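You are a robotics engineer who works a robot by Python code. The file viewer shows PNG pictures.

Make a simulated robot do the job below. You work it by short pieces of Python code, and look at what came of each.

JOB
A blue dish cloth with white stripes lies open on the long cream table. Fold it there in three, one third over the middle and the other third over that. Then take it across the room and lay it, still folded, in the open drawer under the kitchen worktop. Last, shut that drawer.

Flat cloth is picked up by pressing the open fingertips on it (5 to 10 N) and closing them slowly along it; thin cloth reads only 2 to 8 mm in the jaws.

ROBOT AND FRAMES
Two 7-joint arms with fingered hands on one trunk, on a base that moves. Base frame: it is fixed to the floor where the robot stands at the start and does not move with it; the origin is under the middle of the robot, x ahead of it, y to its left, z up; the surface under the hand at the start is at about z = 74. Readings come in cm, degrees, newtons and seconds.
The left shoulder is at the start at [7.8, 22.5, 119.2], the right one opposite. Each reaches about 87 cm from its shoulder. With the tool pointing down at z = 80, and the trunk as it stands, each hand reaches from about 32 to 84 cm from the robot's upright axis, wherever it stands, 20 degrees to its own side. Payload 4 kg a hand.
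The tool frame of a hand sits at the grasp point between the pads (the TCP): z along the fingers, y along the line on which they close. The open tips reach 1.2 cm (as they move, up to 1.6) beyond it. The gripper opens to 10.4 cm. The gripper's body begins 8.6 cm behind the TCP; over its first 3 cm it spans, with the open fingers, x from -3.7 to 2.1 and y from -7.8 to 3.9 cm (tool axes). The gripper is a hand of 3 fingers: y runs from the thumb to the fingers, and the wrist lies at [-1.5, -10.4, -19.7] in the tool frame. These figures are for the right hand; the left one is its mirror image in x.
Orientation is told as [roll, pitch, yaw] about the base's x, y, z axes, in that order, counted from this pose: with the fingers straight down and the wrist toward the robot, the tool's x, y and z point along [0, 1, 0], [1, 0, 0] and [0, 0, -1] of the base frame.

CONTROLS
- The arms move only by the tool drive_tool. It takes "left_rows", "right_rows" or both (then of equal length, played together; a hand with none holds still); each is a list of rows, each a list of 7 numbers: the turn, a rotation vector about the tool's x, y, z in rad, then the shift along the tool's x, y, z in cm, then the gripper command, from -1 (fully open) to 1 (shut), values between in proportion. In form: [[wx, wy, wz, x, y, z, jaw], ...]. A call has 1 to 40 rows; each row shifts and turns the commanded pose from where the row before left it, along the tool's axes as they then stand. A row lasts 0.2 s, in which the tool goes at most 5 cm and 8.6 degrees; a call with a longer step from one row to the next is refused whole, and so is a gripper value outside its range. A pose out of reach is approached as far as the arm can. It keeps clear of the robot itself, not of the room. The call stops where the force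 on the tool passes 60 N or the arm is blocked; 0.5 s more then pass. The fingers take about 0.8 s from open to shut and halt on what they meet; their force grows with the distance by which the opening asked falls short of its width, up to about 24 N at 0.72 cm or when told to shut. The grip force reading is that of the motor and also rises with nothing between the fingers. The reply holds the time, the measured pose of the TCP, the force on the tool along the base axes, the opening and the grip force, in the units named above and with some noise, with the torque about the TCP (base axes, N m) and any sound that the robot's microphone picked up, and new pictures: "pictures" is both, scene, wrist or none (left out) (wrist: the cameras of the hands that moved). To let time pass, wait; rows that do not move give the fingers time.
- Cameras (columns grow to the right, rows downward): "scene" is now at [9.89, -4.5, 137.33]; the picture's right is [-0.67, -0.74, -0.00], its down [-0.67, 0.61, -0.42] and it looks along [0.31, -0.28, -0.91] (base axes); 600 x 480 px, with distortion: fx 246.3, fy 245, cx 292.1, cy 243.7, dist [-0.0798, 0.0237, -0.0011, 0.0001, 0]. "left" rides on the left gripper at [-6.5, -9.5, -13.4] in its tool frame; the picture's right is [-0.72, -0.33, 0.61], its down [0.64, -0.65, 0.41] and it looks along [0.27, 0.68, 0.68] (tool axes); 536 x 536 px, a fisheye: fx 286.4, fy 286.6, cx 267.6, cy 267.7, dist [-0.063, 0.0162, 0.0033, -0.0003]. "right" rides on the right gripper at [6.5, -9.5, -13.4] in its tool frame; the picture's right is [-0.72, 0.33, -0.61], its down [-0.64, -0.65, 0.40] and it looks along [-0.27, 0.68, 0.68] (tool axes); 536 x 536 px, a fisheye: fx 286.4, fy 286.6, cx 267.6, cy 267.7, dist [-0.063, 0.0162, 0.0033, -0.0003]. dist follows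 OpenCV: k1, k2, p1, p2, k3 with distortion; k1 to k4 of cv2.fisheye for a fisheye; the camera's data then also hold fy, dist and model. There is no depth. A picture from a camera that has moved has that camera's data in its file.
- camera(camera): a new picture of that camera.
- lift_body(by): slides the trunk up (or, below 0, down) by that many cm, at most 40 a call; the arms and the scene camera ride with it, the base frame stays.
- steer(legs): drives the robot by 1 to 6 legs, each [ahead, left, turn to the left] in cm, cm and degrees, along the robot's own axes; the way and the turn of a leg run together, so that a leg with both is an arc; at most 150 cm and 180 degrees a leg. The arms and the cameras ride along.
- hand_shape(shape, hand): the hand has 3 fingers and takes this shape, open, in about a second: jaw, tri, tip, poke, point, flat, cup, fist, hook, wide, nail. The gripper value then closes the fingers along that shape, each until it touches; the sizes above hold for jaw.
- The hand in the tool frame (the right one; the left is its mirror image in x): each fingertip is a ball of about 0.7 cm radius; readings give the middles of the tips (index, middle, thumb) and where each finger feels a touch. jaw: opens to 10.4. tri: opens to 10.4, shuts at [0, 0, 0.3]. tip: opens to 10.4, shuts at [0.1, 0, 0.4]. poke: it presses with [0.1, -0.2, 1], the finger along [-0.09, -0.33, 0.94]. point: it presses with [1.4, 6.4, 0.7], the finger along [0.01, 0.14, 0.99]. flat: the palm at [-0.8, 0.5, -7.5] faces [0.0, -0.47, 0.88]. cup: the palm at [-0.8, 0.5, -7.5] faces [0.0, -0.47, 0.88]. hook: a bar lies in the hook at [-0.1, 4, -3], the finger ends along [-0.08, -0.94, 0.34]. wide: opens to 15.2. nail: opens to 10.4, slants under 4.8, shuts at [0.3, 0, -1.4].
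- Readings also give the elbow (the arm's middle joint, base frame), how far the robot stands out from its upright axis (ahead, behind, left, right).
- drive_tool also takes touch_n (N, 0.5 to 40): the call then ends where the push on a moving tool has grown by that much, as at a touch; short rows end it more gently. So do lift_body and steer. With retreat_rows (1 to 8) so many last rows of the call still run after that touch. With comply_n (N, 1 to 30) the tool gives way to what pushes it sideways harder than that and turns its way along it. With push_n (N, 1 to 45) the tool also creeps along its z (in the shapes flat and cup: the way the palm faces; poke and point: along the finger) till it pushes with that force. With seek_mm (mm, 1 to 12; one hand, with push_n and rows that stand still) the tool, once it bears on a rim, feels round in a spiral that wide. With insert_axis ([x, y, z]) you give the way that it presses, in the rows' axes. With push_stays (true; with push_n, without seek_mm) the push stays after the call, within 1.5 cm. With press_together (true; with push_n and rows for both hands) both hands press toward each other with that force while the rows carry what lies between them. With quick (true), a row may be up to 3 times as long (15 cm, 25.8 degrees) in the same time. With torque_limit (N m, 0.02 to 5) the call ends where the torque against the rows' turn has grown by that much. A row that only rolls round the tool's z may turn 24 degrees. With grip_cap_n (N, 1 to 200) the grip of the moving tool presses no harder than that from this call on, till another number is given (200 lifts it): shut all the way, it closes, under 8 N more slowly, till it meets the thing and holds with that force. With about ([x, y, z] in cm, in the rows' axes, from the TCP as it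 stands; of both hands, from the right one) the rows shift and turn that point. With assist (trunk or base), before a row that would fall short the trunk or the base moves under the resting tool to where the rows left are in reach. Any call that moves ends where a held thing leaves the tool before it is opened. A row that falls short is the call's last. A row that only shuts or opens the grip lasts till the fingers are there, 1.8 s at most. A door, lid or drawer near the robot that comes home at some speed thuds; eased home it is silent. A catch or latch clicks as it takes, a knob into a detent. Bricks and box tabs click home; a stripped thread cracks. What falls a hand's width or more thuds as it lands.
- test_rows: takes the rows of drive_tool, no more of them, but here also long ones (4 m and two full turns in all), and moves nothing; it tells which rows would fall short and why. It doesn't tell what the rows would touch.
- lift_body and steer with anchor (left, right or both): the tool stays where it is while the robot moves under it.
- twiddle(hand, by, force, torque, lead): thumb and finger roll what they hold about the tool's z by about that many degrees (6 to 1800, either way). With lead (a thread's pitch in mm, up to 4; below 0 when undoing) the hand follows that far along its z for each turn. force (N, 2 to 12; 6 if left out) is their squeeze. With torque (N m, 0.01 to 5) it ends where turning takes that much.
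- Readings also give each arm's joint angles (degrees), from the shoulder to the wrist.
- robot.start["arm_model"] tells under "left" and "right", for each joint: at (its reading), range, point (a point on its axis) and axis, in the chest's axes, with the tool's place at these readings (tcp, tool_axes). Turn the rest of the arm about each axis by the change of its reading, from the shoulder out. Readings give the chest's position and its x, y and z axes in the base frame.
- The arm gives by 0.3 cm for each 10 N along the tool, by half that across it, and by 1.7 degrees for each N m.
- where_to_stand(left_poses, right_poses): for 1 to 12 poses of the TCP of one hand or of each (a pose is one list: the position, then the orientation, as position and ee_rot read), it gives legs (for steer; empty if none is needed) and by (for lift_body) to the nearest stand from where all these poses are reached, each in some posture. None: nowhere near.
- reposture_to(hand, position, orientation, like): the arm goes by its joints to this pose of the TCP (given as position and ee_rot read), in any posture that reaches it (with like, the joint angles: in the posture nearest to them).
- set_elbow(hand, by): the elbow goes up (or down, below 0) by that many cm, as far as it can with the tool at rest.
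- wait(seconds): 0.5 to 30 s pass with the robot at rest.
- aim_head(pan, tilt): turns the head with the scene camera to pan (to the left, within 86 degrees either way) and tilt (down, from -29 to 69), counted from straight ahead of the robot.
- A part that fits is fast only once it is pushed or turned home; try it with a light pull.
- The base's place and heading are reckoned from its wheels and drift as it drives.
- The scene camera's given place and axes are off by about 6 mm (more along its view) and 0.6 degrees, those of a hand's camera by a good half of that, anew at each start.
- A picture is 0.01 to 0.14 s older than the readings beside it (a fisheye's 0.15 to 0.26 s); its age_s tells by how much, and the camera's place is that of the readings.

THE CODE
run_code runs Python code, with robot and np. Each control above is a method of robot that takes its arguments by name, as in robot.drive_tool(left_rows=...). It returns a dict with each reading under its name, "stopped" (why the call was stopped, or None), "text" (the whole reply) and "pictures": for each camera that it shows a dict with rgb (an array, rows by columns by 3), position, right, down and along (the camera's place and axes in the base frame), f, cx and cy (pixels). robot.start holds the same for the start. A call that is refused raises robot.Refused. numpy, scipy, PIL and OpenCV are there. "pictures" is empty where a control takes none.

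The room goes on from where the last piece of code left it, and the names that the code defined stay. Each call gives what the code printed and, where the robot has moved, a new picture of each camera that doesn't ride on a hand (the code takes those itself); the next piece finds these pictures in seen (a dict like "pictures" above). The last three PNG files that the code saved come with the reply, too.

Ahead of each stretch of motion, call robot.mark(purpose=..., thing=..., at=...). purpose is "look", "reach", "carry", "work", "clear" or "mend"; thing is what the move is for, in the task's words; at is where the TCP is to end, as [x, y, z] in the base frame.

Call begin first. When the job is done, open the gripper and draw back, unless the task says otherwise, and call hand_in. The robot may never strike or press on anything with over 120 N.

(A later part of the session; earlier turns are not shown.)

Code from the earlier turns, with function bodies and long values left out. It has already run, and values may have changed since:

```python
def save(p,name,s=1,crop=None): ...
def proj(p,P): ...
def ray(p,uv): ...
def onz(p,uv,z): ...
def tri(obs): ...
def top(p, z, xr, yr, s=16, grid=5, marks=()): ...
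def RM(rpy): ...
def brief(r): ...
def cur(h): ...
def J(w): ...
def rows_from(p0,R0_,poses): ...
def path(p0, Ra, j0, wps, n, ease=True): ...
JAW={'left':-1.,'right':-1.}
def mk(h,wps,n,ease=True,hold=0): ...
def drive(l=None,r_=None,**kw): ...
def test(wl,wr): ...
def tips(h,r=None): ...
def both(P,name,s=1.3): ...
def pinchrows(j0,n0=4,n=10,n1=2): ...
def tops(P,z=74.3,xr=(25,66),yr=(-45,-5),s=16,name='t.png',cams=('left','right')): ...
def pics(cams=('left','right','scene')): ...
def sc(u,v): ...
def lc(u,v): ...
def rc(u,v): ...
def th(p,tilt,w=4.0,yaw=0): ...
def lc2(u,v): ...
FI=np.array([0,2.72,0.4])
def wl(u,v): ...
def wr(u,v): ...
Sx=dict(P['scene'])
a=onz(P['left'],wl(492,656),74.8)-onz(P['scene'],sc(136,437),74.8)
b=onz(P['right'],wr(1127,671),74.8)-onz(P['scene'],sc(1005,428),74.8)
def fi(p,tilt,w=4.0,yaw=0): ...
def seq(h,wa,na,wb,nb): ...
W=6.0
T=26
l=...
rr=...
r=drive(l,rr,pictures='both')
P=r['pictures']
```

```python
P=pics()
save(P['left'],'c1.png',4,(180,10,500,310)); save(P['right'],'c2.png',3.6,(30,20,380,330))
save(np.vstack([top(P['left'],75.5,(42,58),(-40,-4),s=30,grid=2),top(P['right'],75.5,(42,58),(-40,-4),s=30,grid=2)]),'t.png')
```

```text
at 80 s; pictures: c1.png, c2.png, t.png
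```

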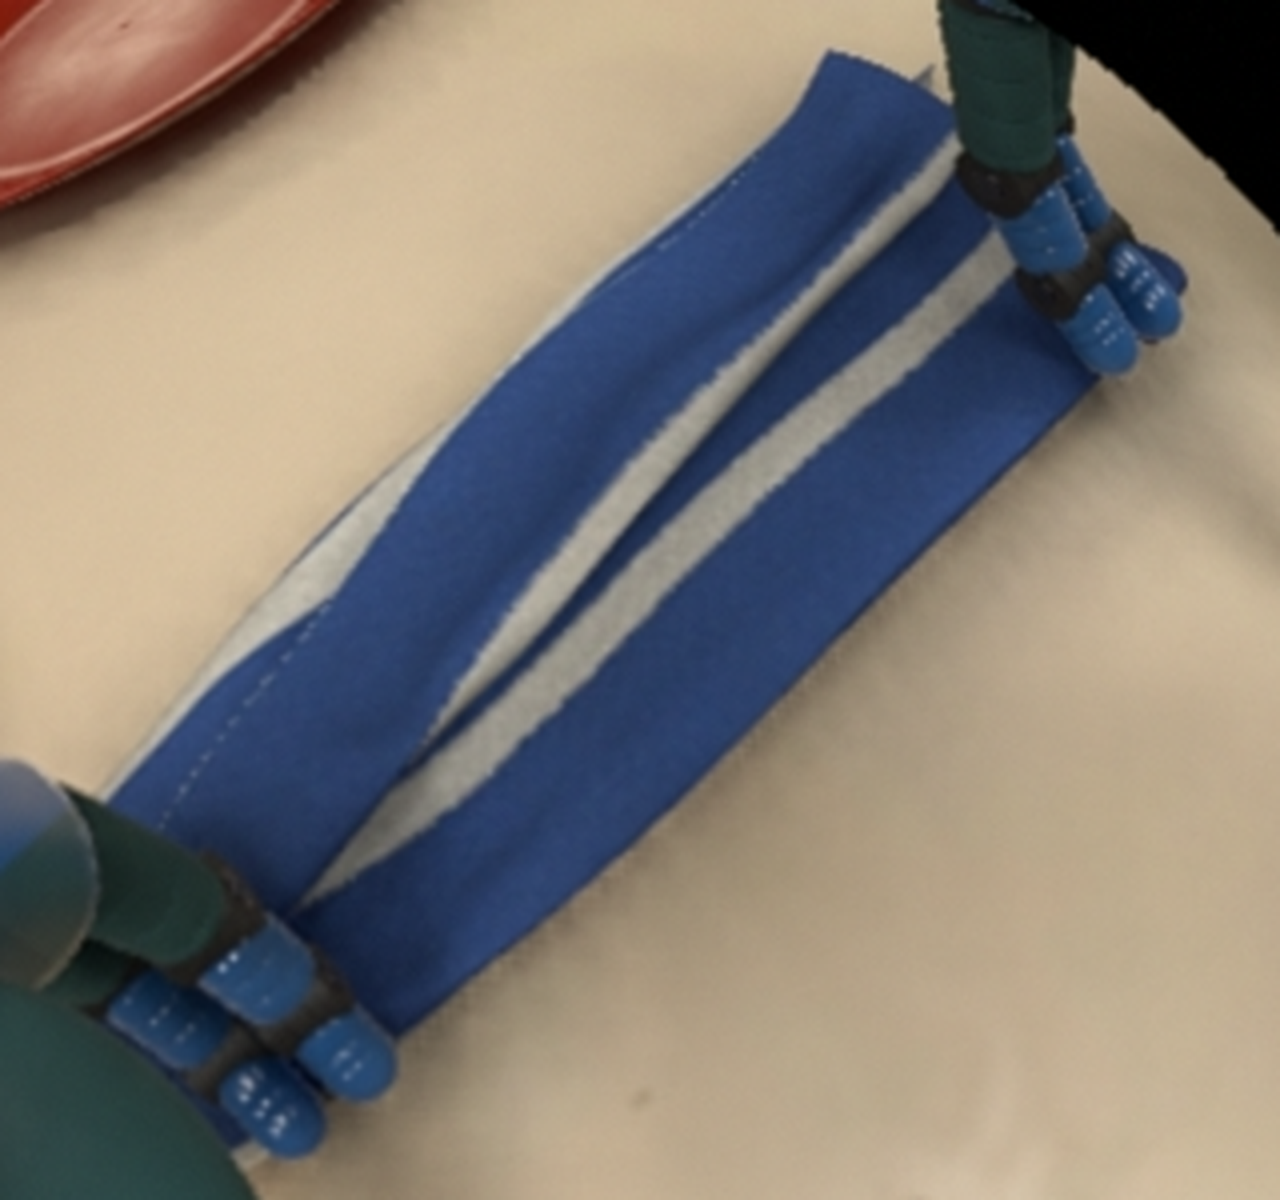

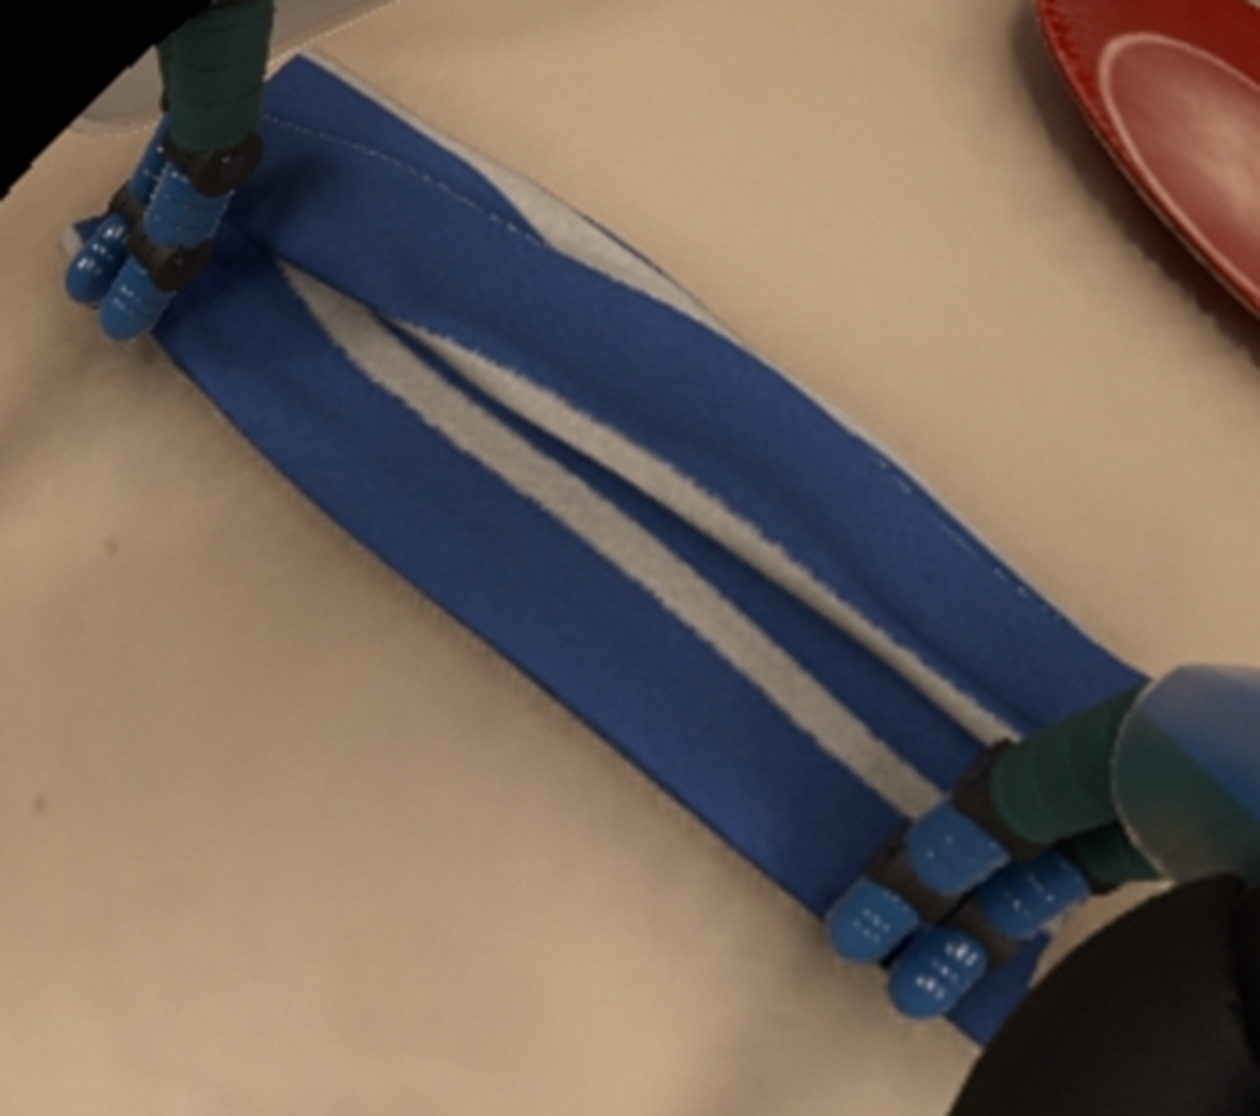

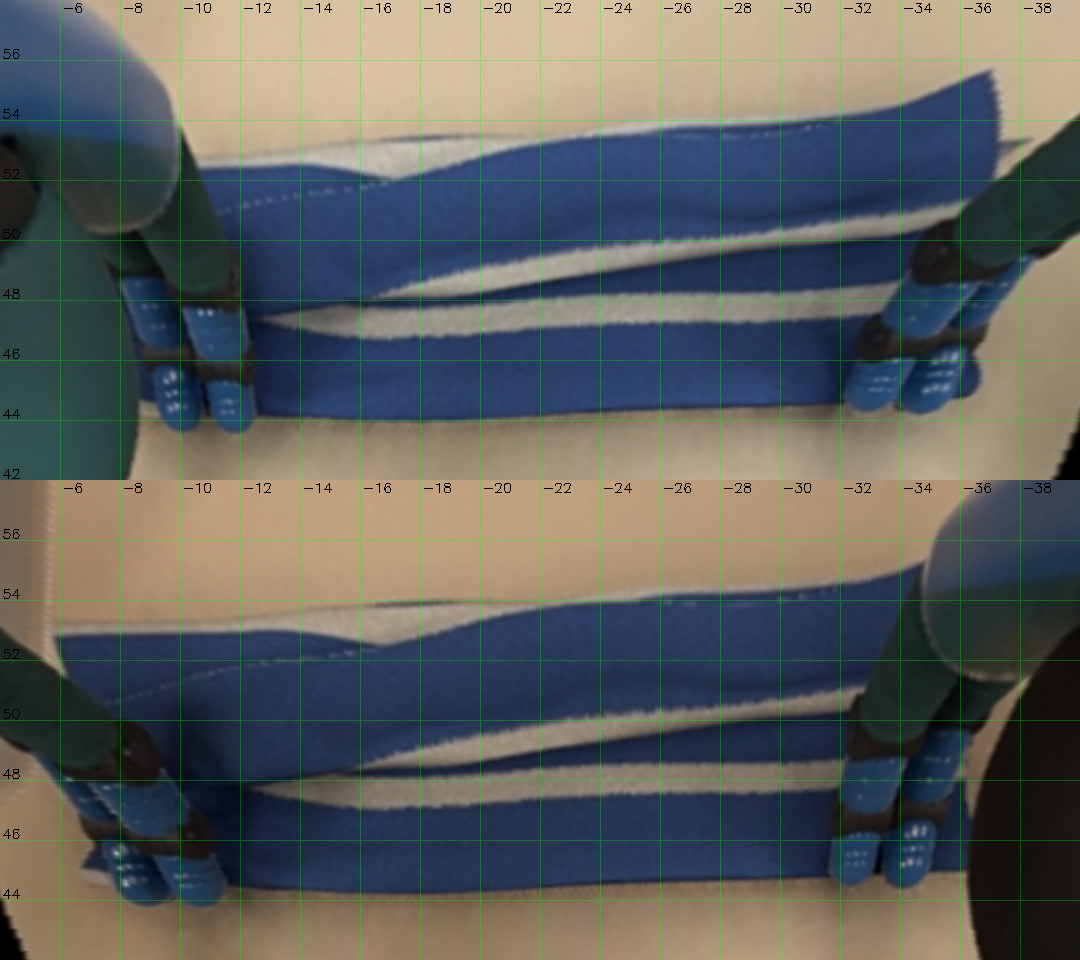

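```python
robot.mark(purpose="mend",thing="blue dish cloth: take the turned-back hem by its edge",at=[51.8,-31.5,78.6])
W=3.2;T=42
l=seq('left',[fi((46,-11,78.2),28,5),fi((53.5,-11,78.4),38,W)],9,[fi((53.8,-11,77.6),T,W)],15)
rr=seq('right',[fi((46.5,-33.4,78.5),28,5),fi((55,-34,79),38,W),fi((57.9,-34.3,76.8),T,W)],9,[fi((57.3,-34.3,75.15),T,W),fi((55.6,-34,75.3),T,W),fi((54.6,-33.2,76.3),T,W),fi((53.1,-31.6,76.7),T,W)],15)
t=robot.test_rows(left_rows=l,right_rows=rr)['text']; print(t)
if t.startswith('every'):
    r=drive(l,rr,pictures='both'); print(tips('left').round(1),tips('right').round(1))
    P=pics(); both(P,'w.png',1.5); save(P['right'],'c2.png',6,(160,240,330,420)); save(P['scene'],'c3.png',9,(220,205,345,275))
```

```text
right hand would fall short: row 9 (row 9: the arm is stretched; short by 0.6 cm and 1.0 degrees; another posture of the arm reaches the last pose; with assist the robot looks for a place from which the rows are in reach)
left fingertips at the last pose, as now bent (base frame): [[54.7, -11.5, 76.6], [54.7, -9.8, 76.6], [49.2, -10.8, 81.7]]
right fingertips at the last pose, as now bent (base frame): [[54.1, -30.9, 75.7], [54.1, -32.6, 75.7], [48.6, -31.5, 80.8]]
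at 80 s; pictures: scene
```

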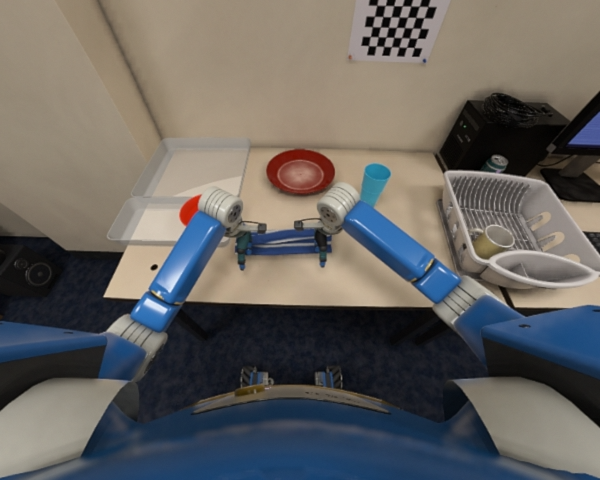

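```python
W=3.4;T=34
l=seq('left',[fi((46,-11,78.2),27,5),fi((53.5,-11,78.4),32,W)],9,[fi((53.8,-11,77.6),T,W)],15)
rr=seq('right',[fi((46.5,-33.4,78.5),27,5),fi((55,-34,79),30,W),fi((57.9,-34.3,76.8),T-2,W)],9,[fi((57.3,-34.3,75.15),T,W),fi((55.6,-34,75.3),T,W),fi((54.6,-33.2,76.3),T,W),fi((53.1,-31.6,76.7),T,W)],15)
t=robot.test_rows(left_rows=l,right_rows=rr)['text']; print(t)
if t.startswith('every'):
    r=drive(l,rr,pictures='both'); print(tips('left').round(1),tips('right').round(1))
    P=pics(); both(P,'w.png',1.5); save(P['right'],'c2.png',6,(160,240,330,420)); save(P['scene'],'c3.png',9,(220,205,345,275))
```

```text
every row is in reach
left fingertips at the last pose, as now bent (base frame): [[54.8, -11.5, 76.8], [54.8, -9.8, 76.8], [48.7, -10.8, 81.1]]
right fingertips at the last pose, as now bent (base frame): [[54.2, -30.9, 75.9], [54.2, -32.6, 75.9], [48.0, -31.5, 80.2]]
stopped: None t 85.7
left [52.02, -10.89, 79.24] [0.3, 34.2, 0.3] F [0.7, -0.8, -0.3] open 3.45 grip 0.0 q [42.5, 13.3, -17.0, 65.7, 24.4, -98.8, 22.2] elb [24.12, 1.56, 98.23]
right [51.43, -31.55, 78.33] [0.0, 34.3, -0.1] F [-0.4, 0.3, -0.2] open 3.52 grip 0.0 q [49.2, 16.2, -36.4, 62.4, 39.5, -91.8, 35.6] elb [26.32, -49.78, 100.73]
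base [-8.35, -24.5, -0.2] chest [-7.58, -24.27, 118.9] out [68.4, 33.8, 33.1, 33.8]
left_fingertips: [[-0.54, 2.43, 0.4], [1.16, 2.46, 0.42], [0.05, -2.43, 0.3]]
right_fingertips: [[0.6, 2.39, 0.44], [-1.14, 2.39, 0.36], [0.08, -2.48, 0.3]]
left joints allow a turn about the tool's z of: [60.0, -60.0]
right joints allow a turn about the tool's z of: [50.0, -60.0]
[[ 53.8 -11.4  77.5]
 [ 53.8  -9.7  77.5]
 [ 49.8 -10.8  80.4]] [[ 53.2 -31.   76.6]
 [ 53.2 -32.7  76.7]
 [ 49.2 -31.5  79.5]]
at 86 s; pictures: scene, w.png, c2.png, c3.png
```

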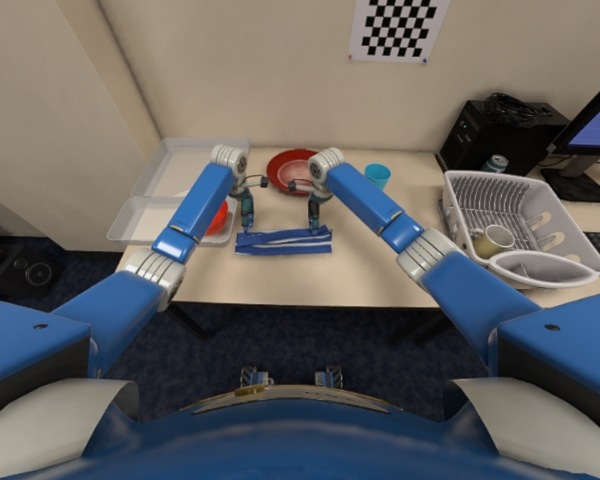

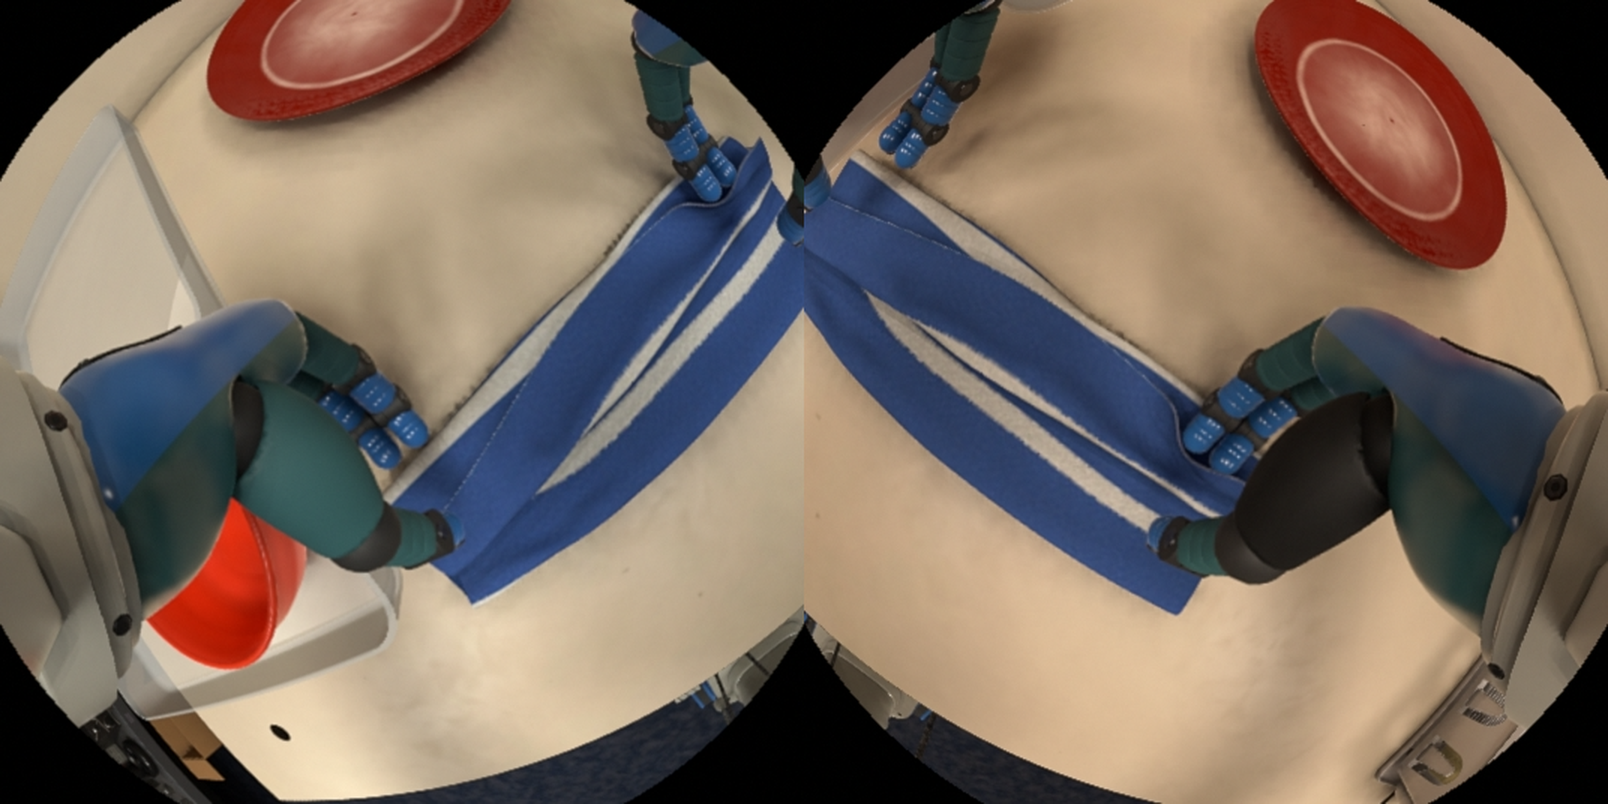

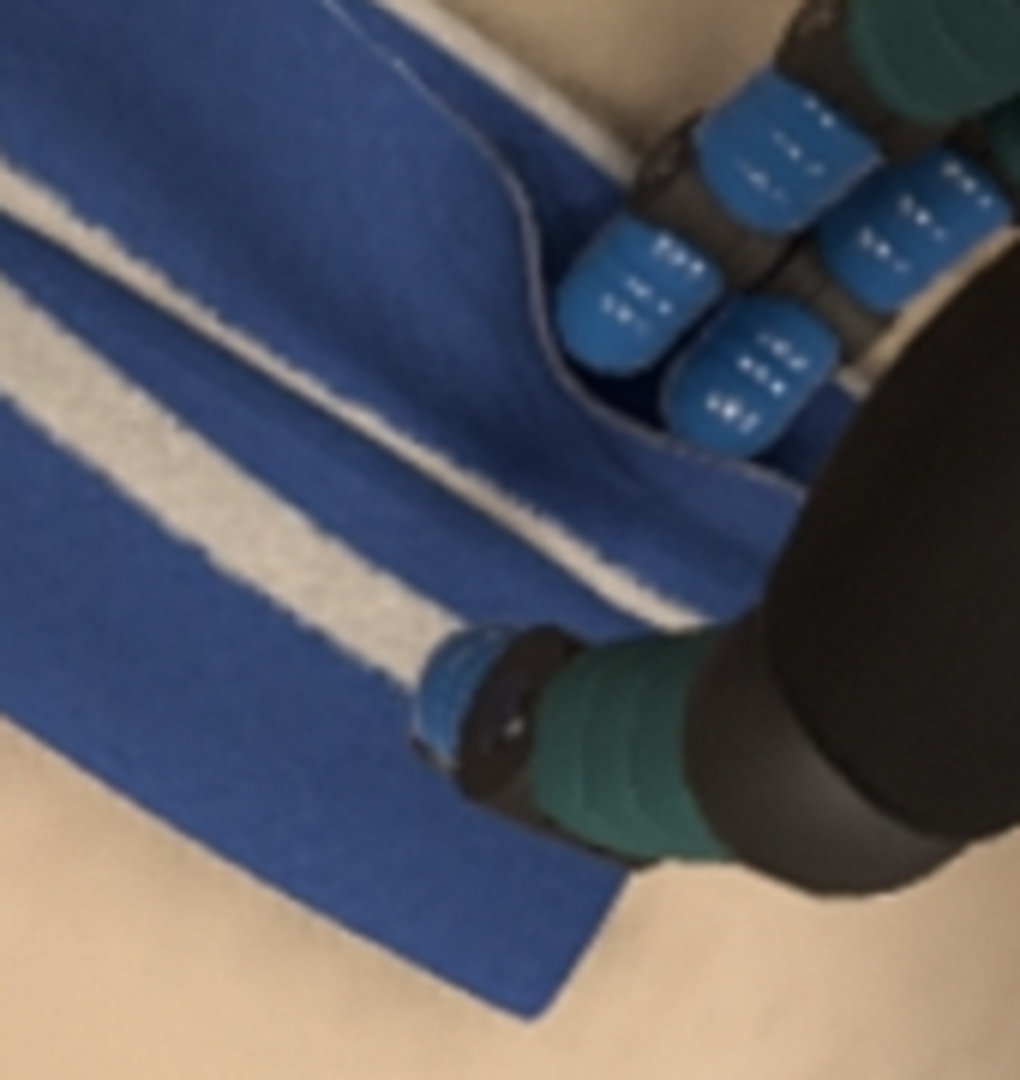

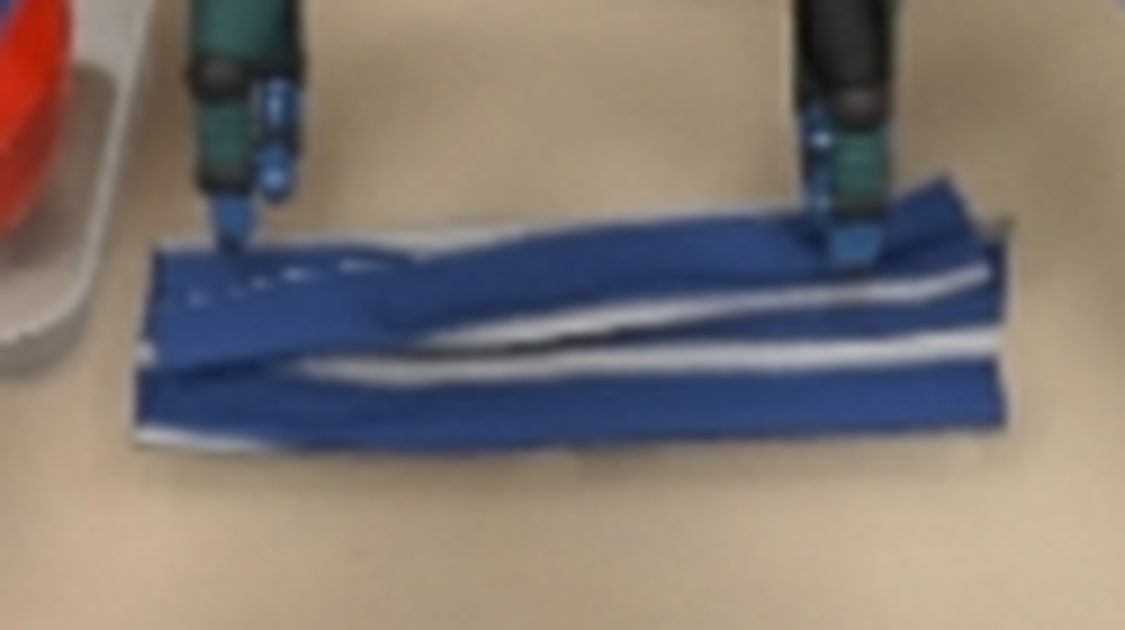

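```python
print(tri([(P['right'],(160+600/6-.5,240+412/6-.5)),(P['left'],wl(718,202))]))
print(tri([(P['right'],(160+520/6-.5,240+195/6-.5)),(P['left'],wl(685,204))]))
print('index tip check',tri([(P['right'],(160+615/6-.5,240+315/6-.5)),(P['left'],wl(710,190))]))
save(P['left'],'c1.png',9,(420,70,536,180))
```

```text
(array([ 52.41060911, -32.04959311,  74.99889163]), [0.1, 0.1])
(array([ 53.51672402, -29.21154335,  76.48885846]), [0.01, 0.01])
index tip check (array([ 53.11373775, -30.73407456,  77.08875217]), [0.0, 0.0])
at 86 s; pictures: c1.png
```

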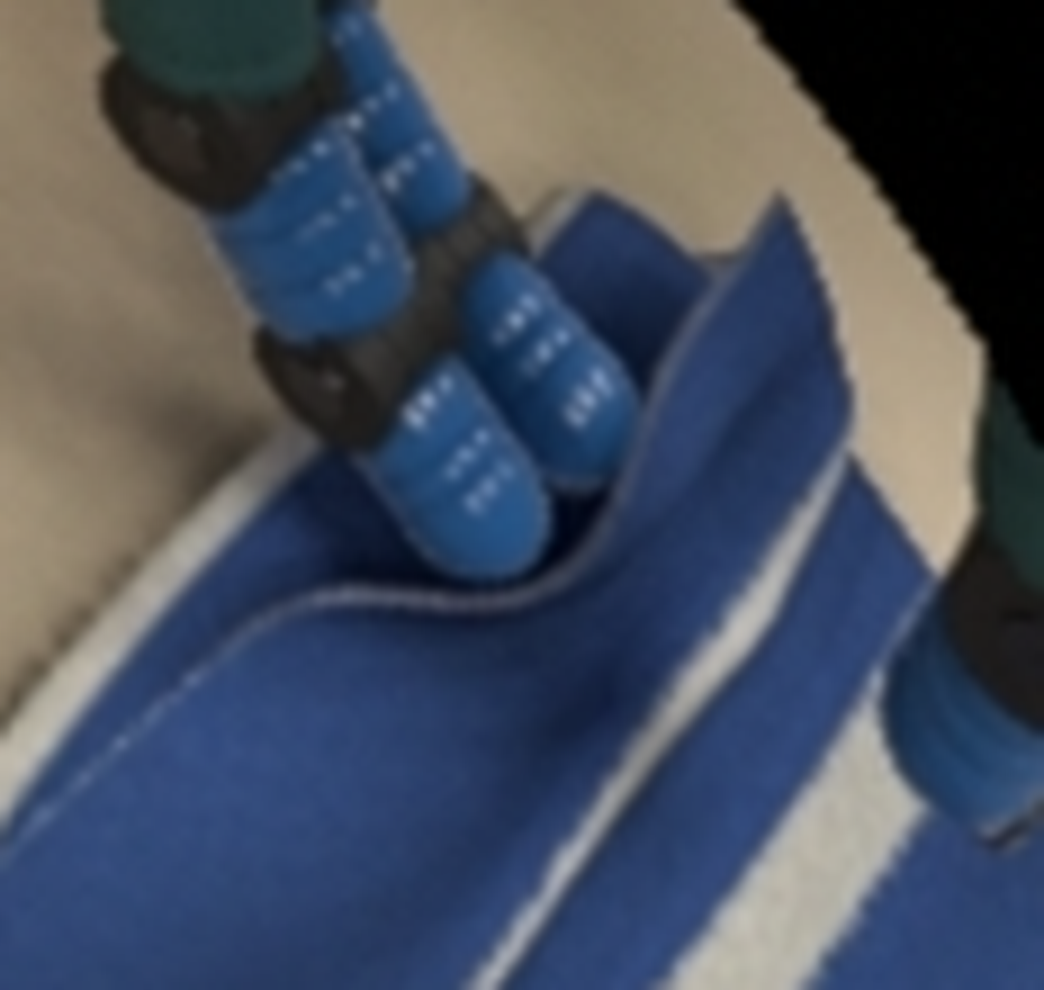

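```python
rr=mk('right',[fi((52.2,-31.6,76.3),T,W),fi((51.0,-31.6,76.05),T,W)],6,ease=False)
r=drive(None,rr); print(tips('right').round(1))
P=pics(); save(P['left'],'c1.png',6,(380,70,536,240)); save(P['right'],'c2.png',6,(160,240,330,420)); save(P['scene'],'c3.png',9,(220,205,345,275))
```

```text
stopped: None t 87.2
left [52.02, -10.9, 79.25] [0.3, 34.2, 0.3] F [0.2, 0.2, -1.2] open 3.45 grip 0.0 q [42.6, 13.3, -17.0, 65.7, 24.4, -98.8, 22.2] elb [24.12, 1.56, 98.23]
right [49.24, -31.47, 77.75] [0.1, 34.1, -0.1] F [0.0, 0.3, 0.4] open 3.52 grip 0.0 q [45.8, 18.3, -37.9, 69.3, 39.9, -93.0, 38.7] elb [25.07, -51.4, 99.67]
base [-8.35, -24.5, -0.2] chest [-7.59, -24.29, 118.88] out [68.4, 33.8, 33.1, 35.3]
left_fingertips: [[-0.54, 2.43, 0.4], [1.16, 2.46, 0.42], [0.05, -2.43, 0.3]]
right_fingertips: [[0.6, 2.39, 0.44], [-1.14, 2.39, 0.36], [0.08, -2.48, 0.3]]
right joints allow a turn about the tool's z of: [70.0, -70.0]
[[ 51.  -30.9  76. ]
 [ 51.  -32.6  76.1]
 [ 47.  -31.4  78.9]]
at 87 s; pictures: scene, c1.png, c2.png, c3.png
```

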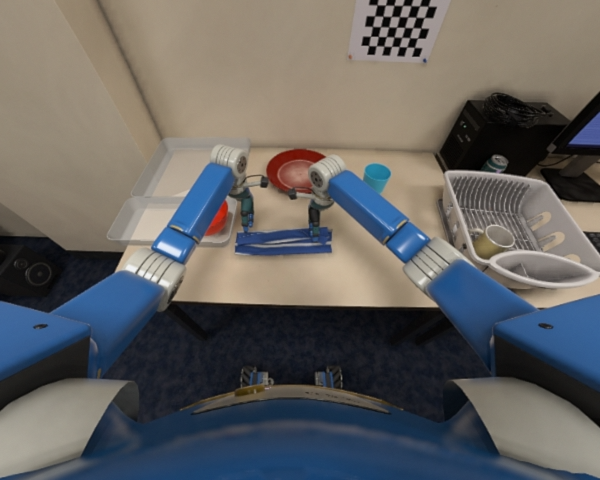

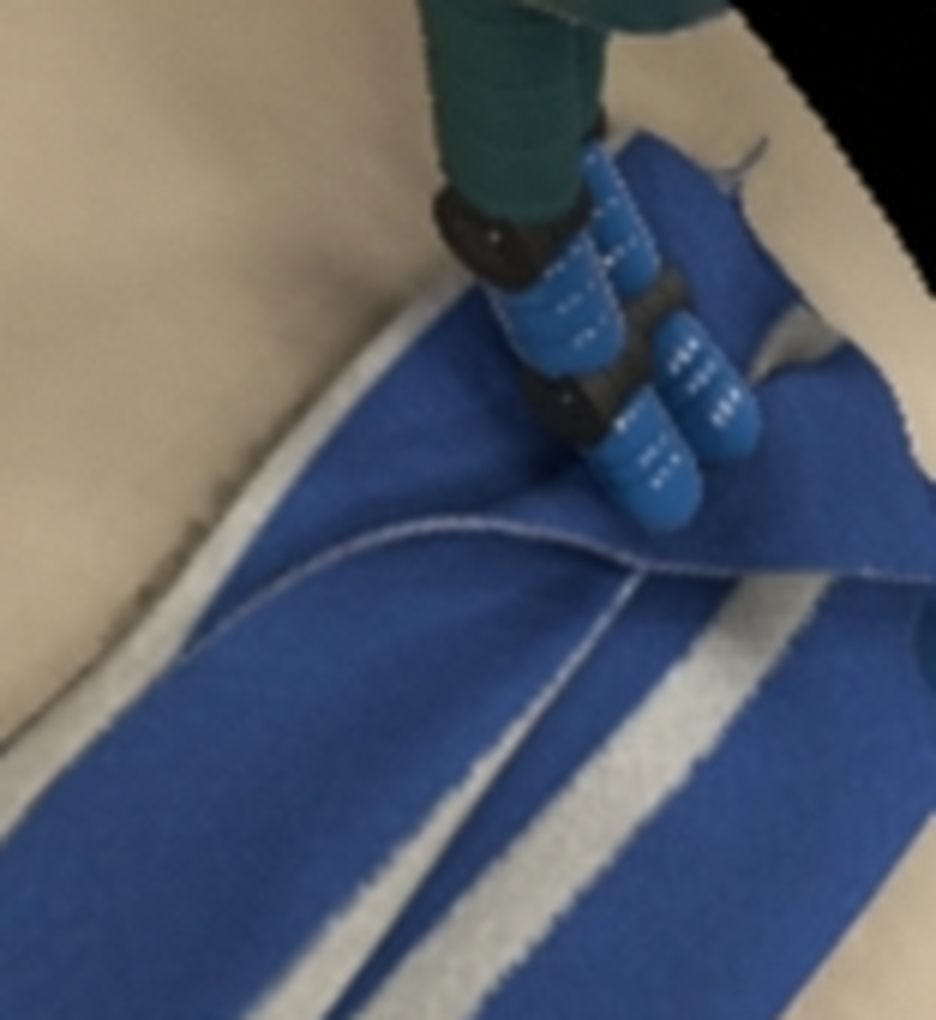

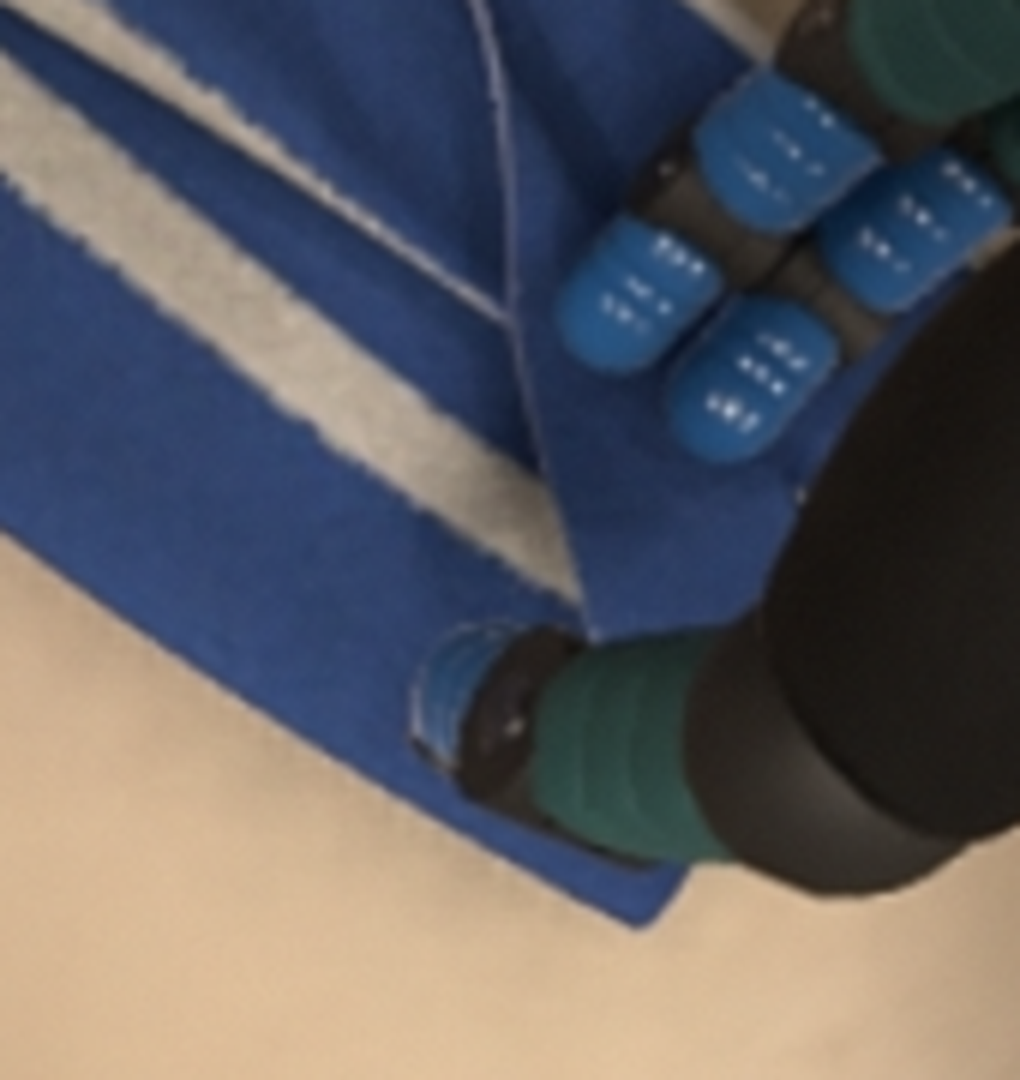

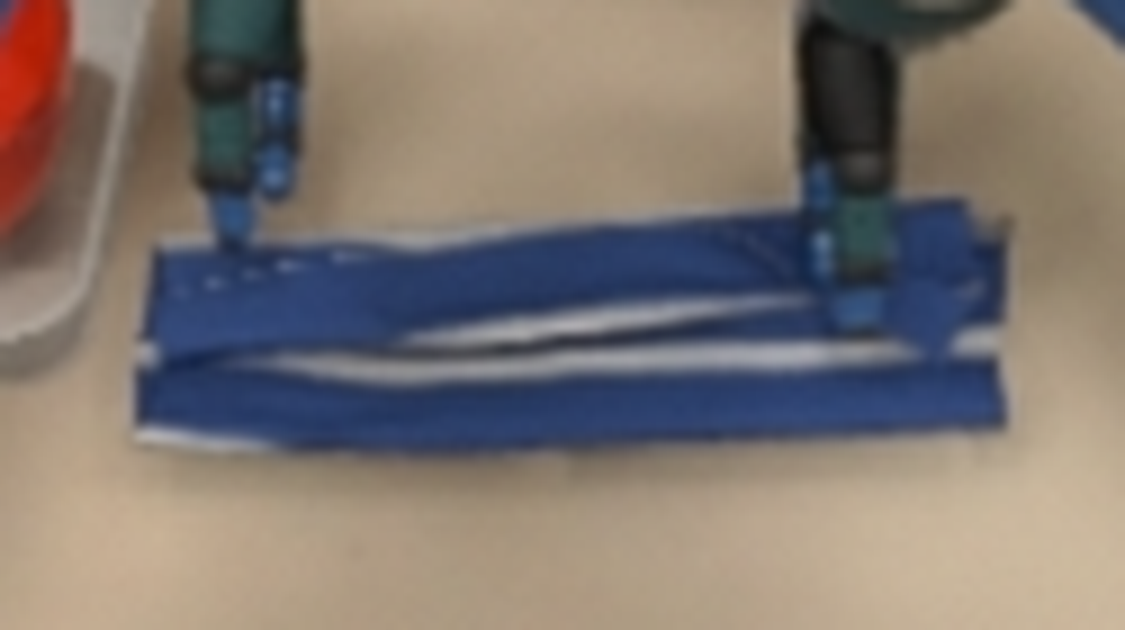

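```python
robot.mark(purpose="mend",thing="blue dish cloth: run the fingers along the hem to turn it over",at=[45.5,-21,78.2])
W=4.6
rr=mk('right',[fi((49.9,-28,76.0),32,W),fi((49.0,-24.5,75.95),32,W),fi((48.3,-21,75.9),32,W)],12,ease=False)
l=mk('left',[([50,-4,85],[0,22,0],J(4)),([46,10,88],[0,10,0],J(4))],12)
t=robot.test_rows(left_rows=l,right_rows=rr)['text']; print(t)
r=drive(l,rr); print(tips('right').round(1))
P=pics(); save(P['right'],'c2.png',2.2); save(P['scene'],'c3.png',9,(220,205,345,275))
```

```text
every row is in reach
left fingertips at the last pose, as now bent (base frame): [[48.3, 9.4, 87.1], [48.3, 11.1, 87.1], [43.4, 10.0, 88.1]]
right fingertips at the last pose, as now bent (base frame): [[47.6, -20.5, 76.2], [47.7, -22.2, 76.2], [43.5, -21.1, 78.9]]
stopped: None t 90.8
left [46.08, 10.01, 87.96] [-0.1, 10.1, 0.1] F [0.5, 0.0, 0.2] open 3.93 grip 0.1 q [15.7, 36.0, 3.1, 107.5, 34.3, -94.4, 12.1] elb [10.4, 16.36, 95.4]
right [45.67, -21.07, 77.96] [-0.2, 31.9, 0.1] F [0.9, -0.3, 0.6] open 4.53 grip 0.1 q [48.6, 10.2, -46.2, 70.6, 38.0, -92.5, 51.0] elb [25.4, -46.6, 99.49]
base [-8.35, -24.51, -0.2] chest [-7.81, -24.09, 118.84] out [61.9, 33.9, 48.2, 30.1]
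left_fingertips: [[-0.59, 2.73, 0.42], [1.03, 2.74, 0.39], [0.05, -2.86, 0.24]]
right_fingertips: [[0.59, 3.0, 0.41], [-1.09, 3.0, 0.41], [-0.02, -3.15, 0.33]]
left joints allow a turn about the tool's z of: [180.0, -50.0]
right joints allow a turn about the tool's z of: [60.0, -90.0]
[[ 48.  -20.5  76. ]
 [ 48.  -22.2  76. ]
 [ 42.8 -21.1  79.3]]
at 91 s; pictures: scene, c2.png, c3.png
```

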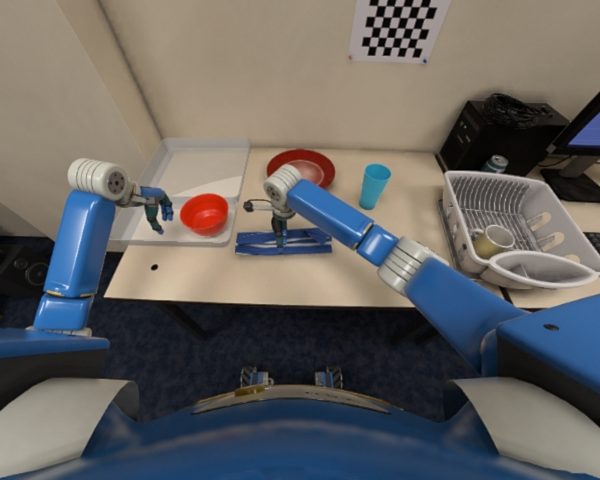

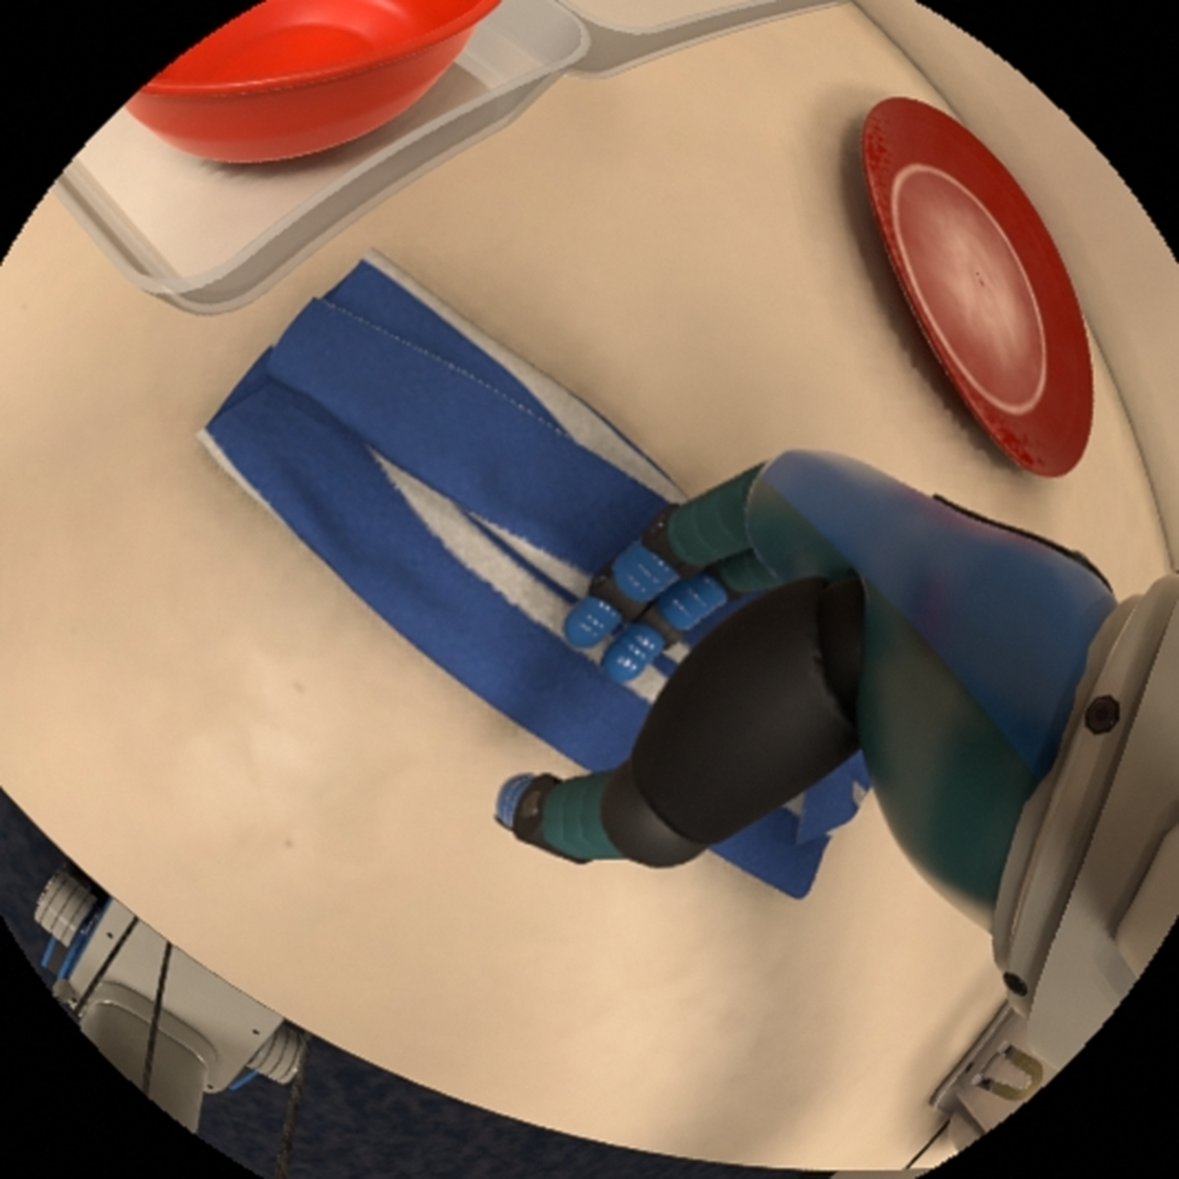

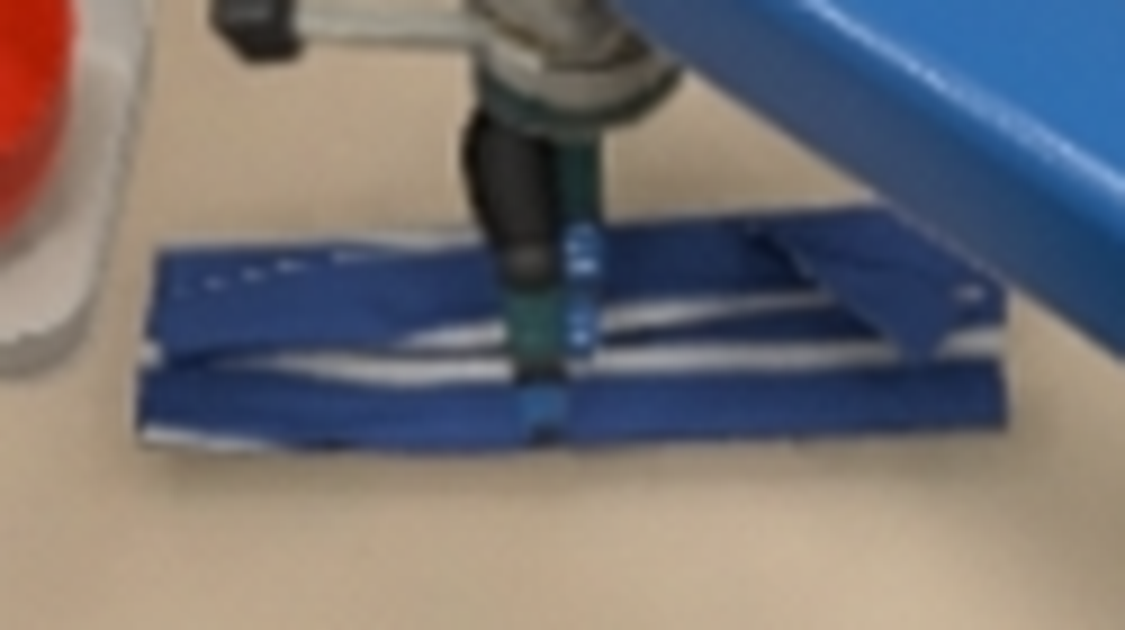

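```python
HIST=[]; HIST.append(P)
Sx=dict(P['scene'])
a=onz(P['right'],(203/2.2-.3,435/2.2-.3),74.6)-onz(P['scene'],sc(142,437),74.6); b=onz(P['right'],(803/2.2-.3,898/2.2-.3),74.6)-onz(P['scene'],sc(1007,428),74.6)
print(a,b)
save(P['left'],'c1.png',1.6); save(P['right'],'c2.png',7,(70,100,250,260)); save(P['right'],'c3.png',12,(330,330,410,420))
```

```text
[-1.17993508 -0.27880227  0.        ] [-0.92309084 -0.84133071  0.        ]
at 91 s; pictures: c1.png, c2.png, c3.png
```

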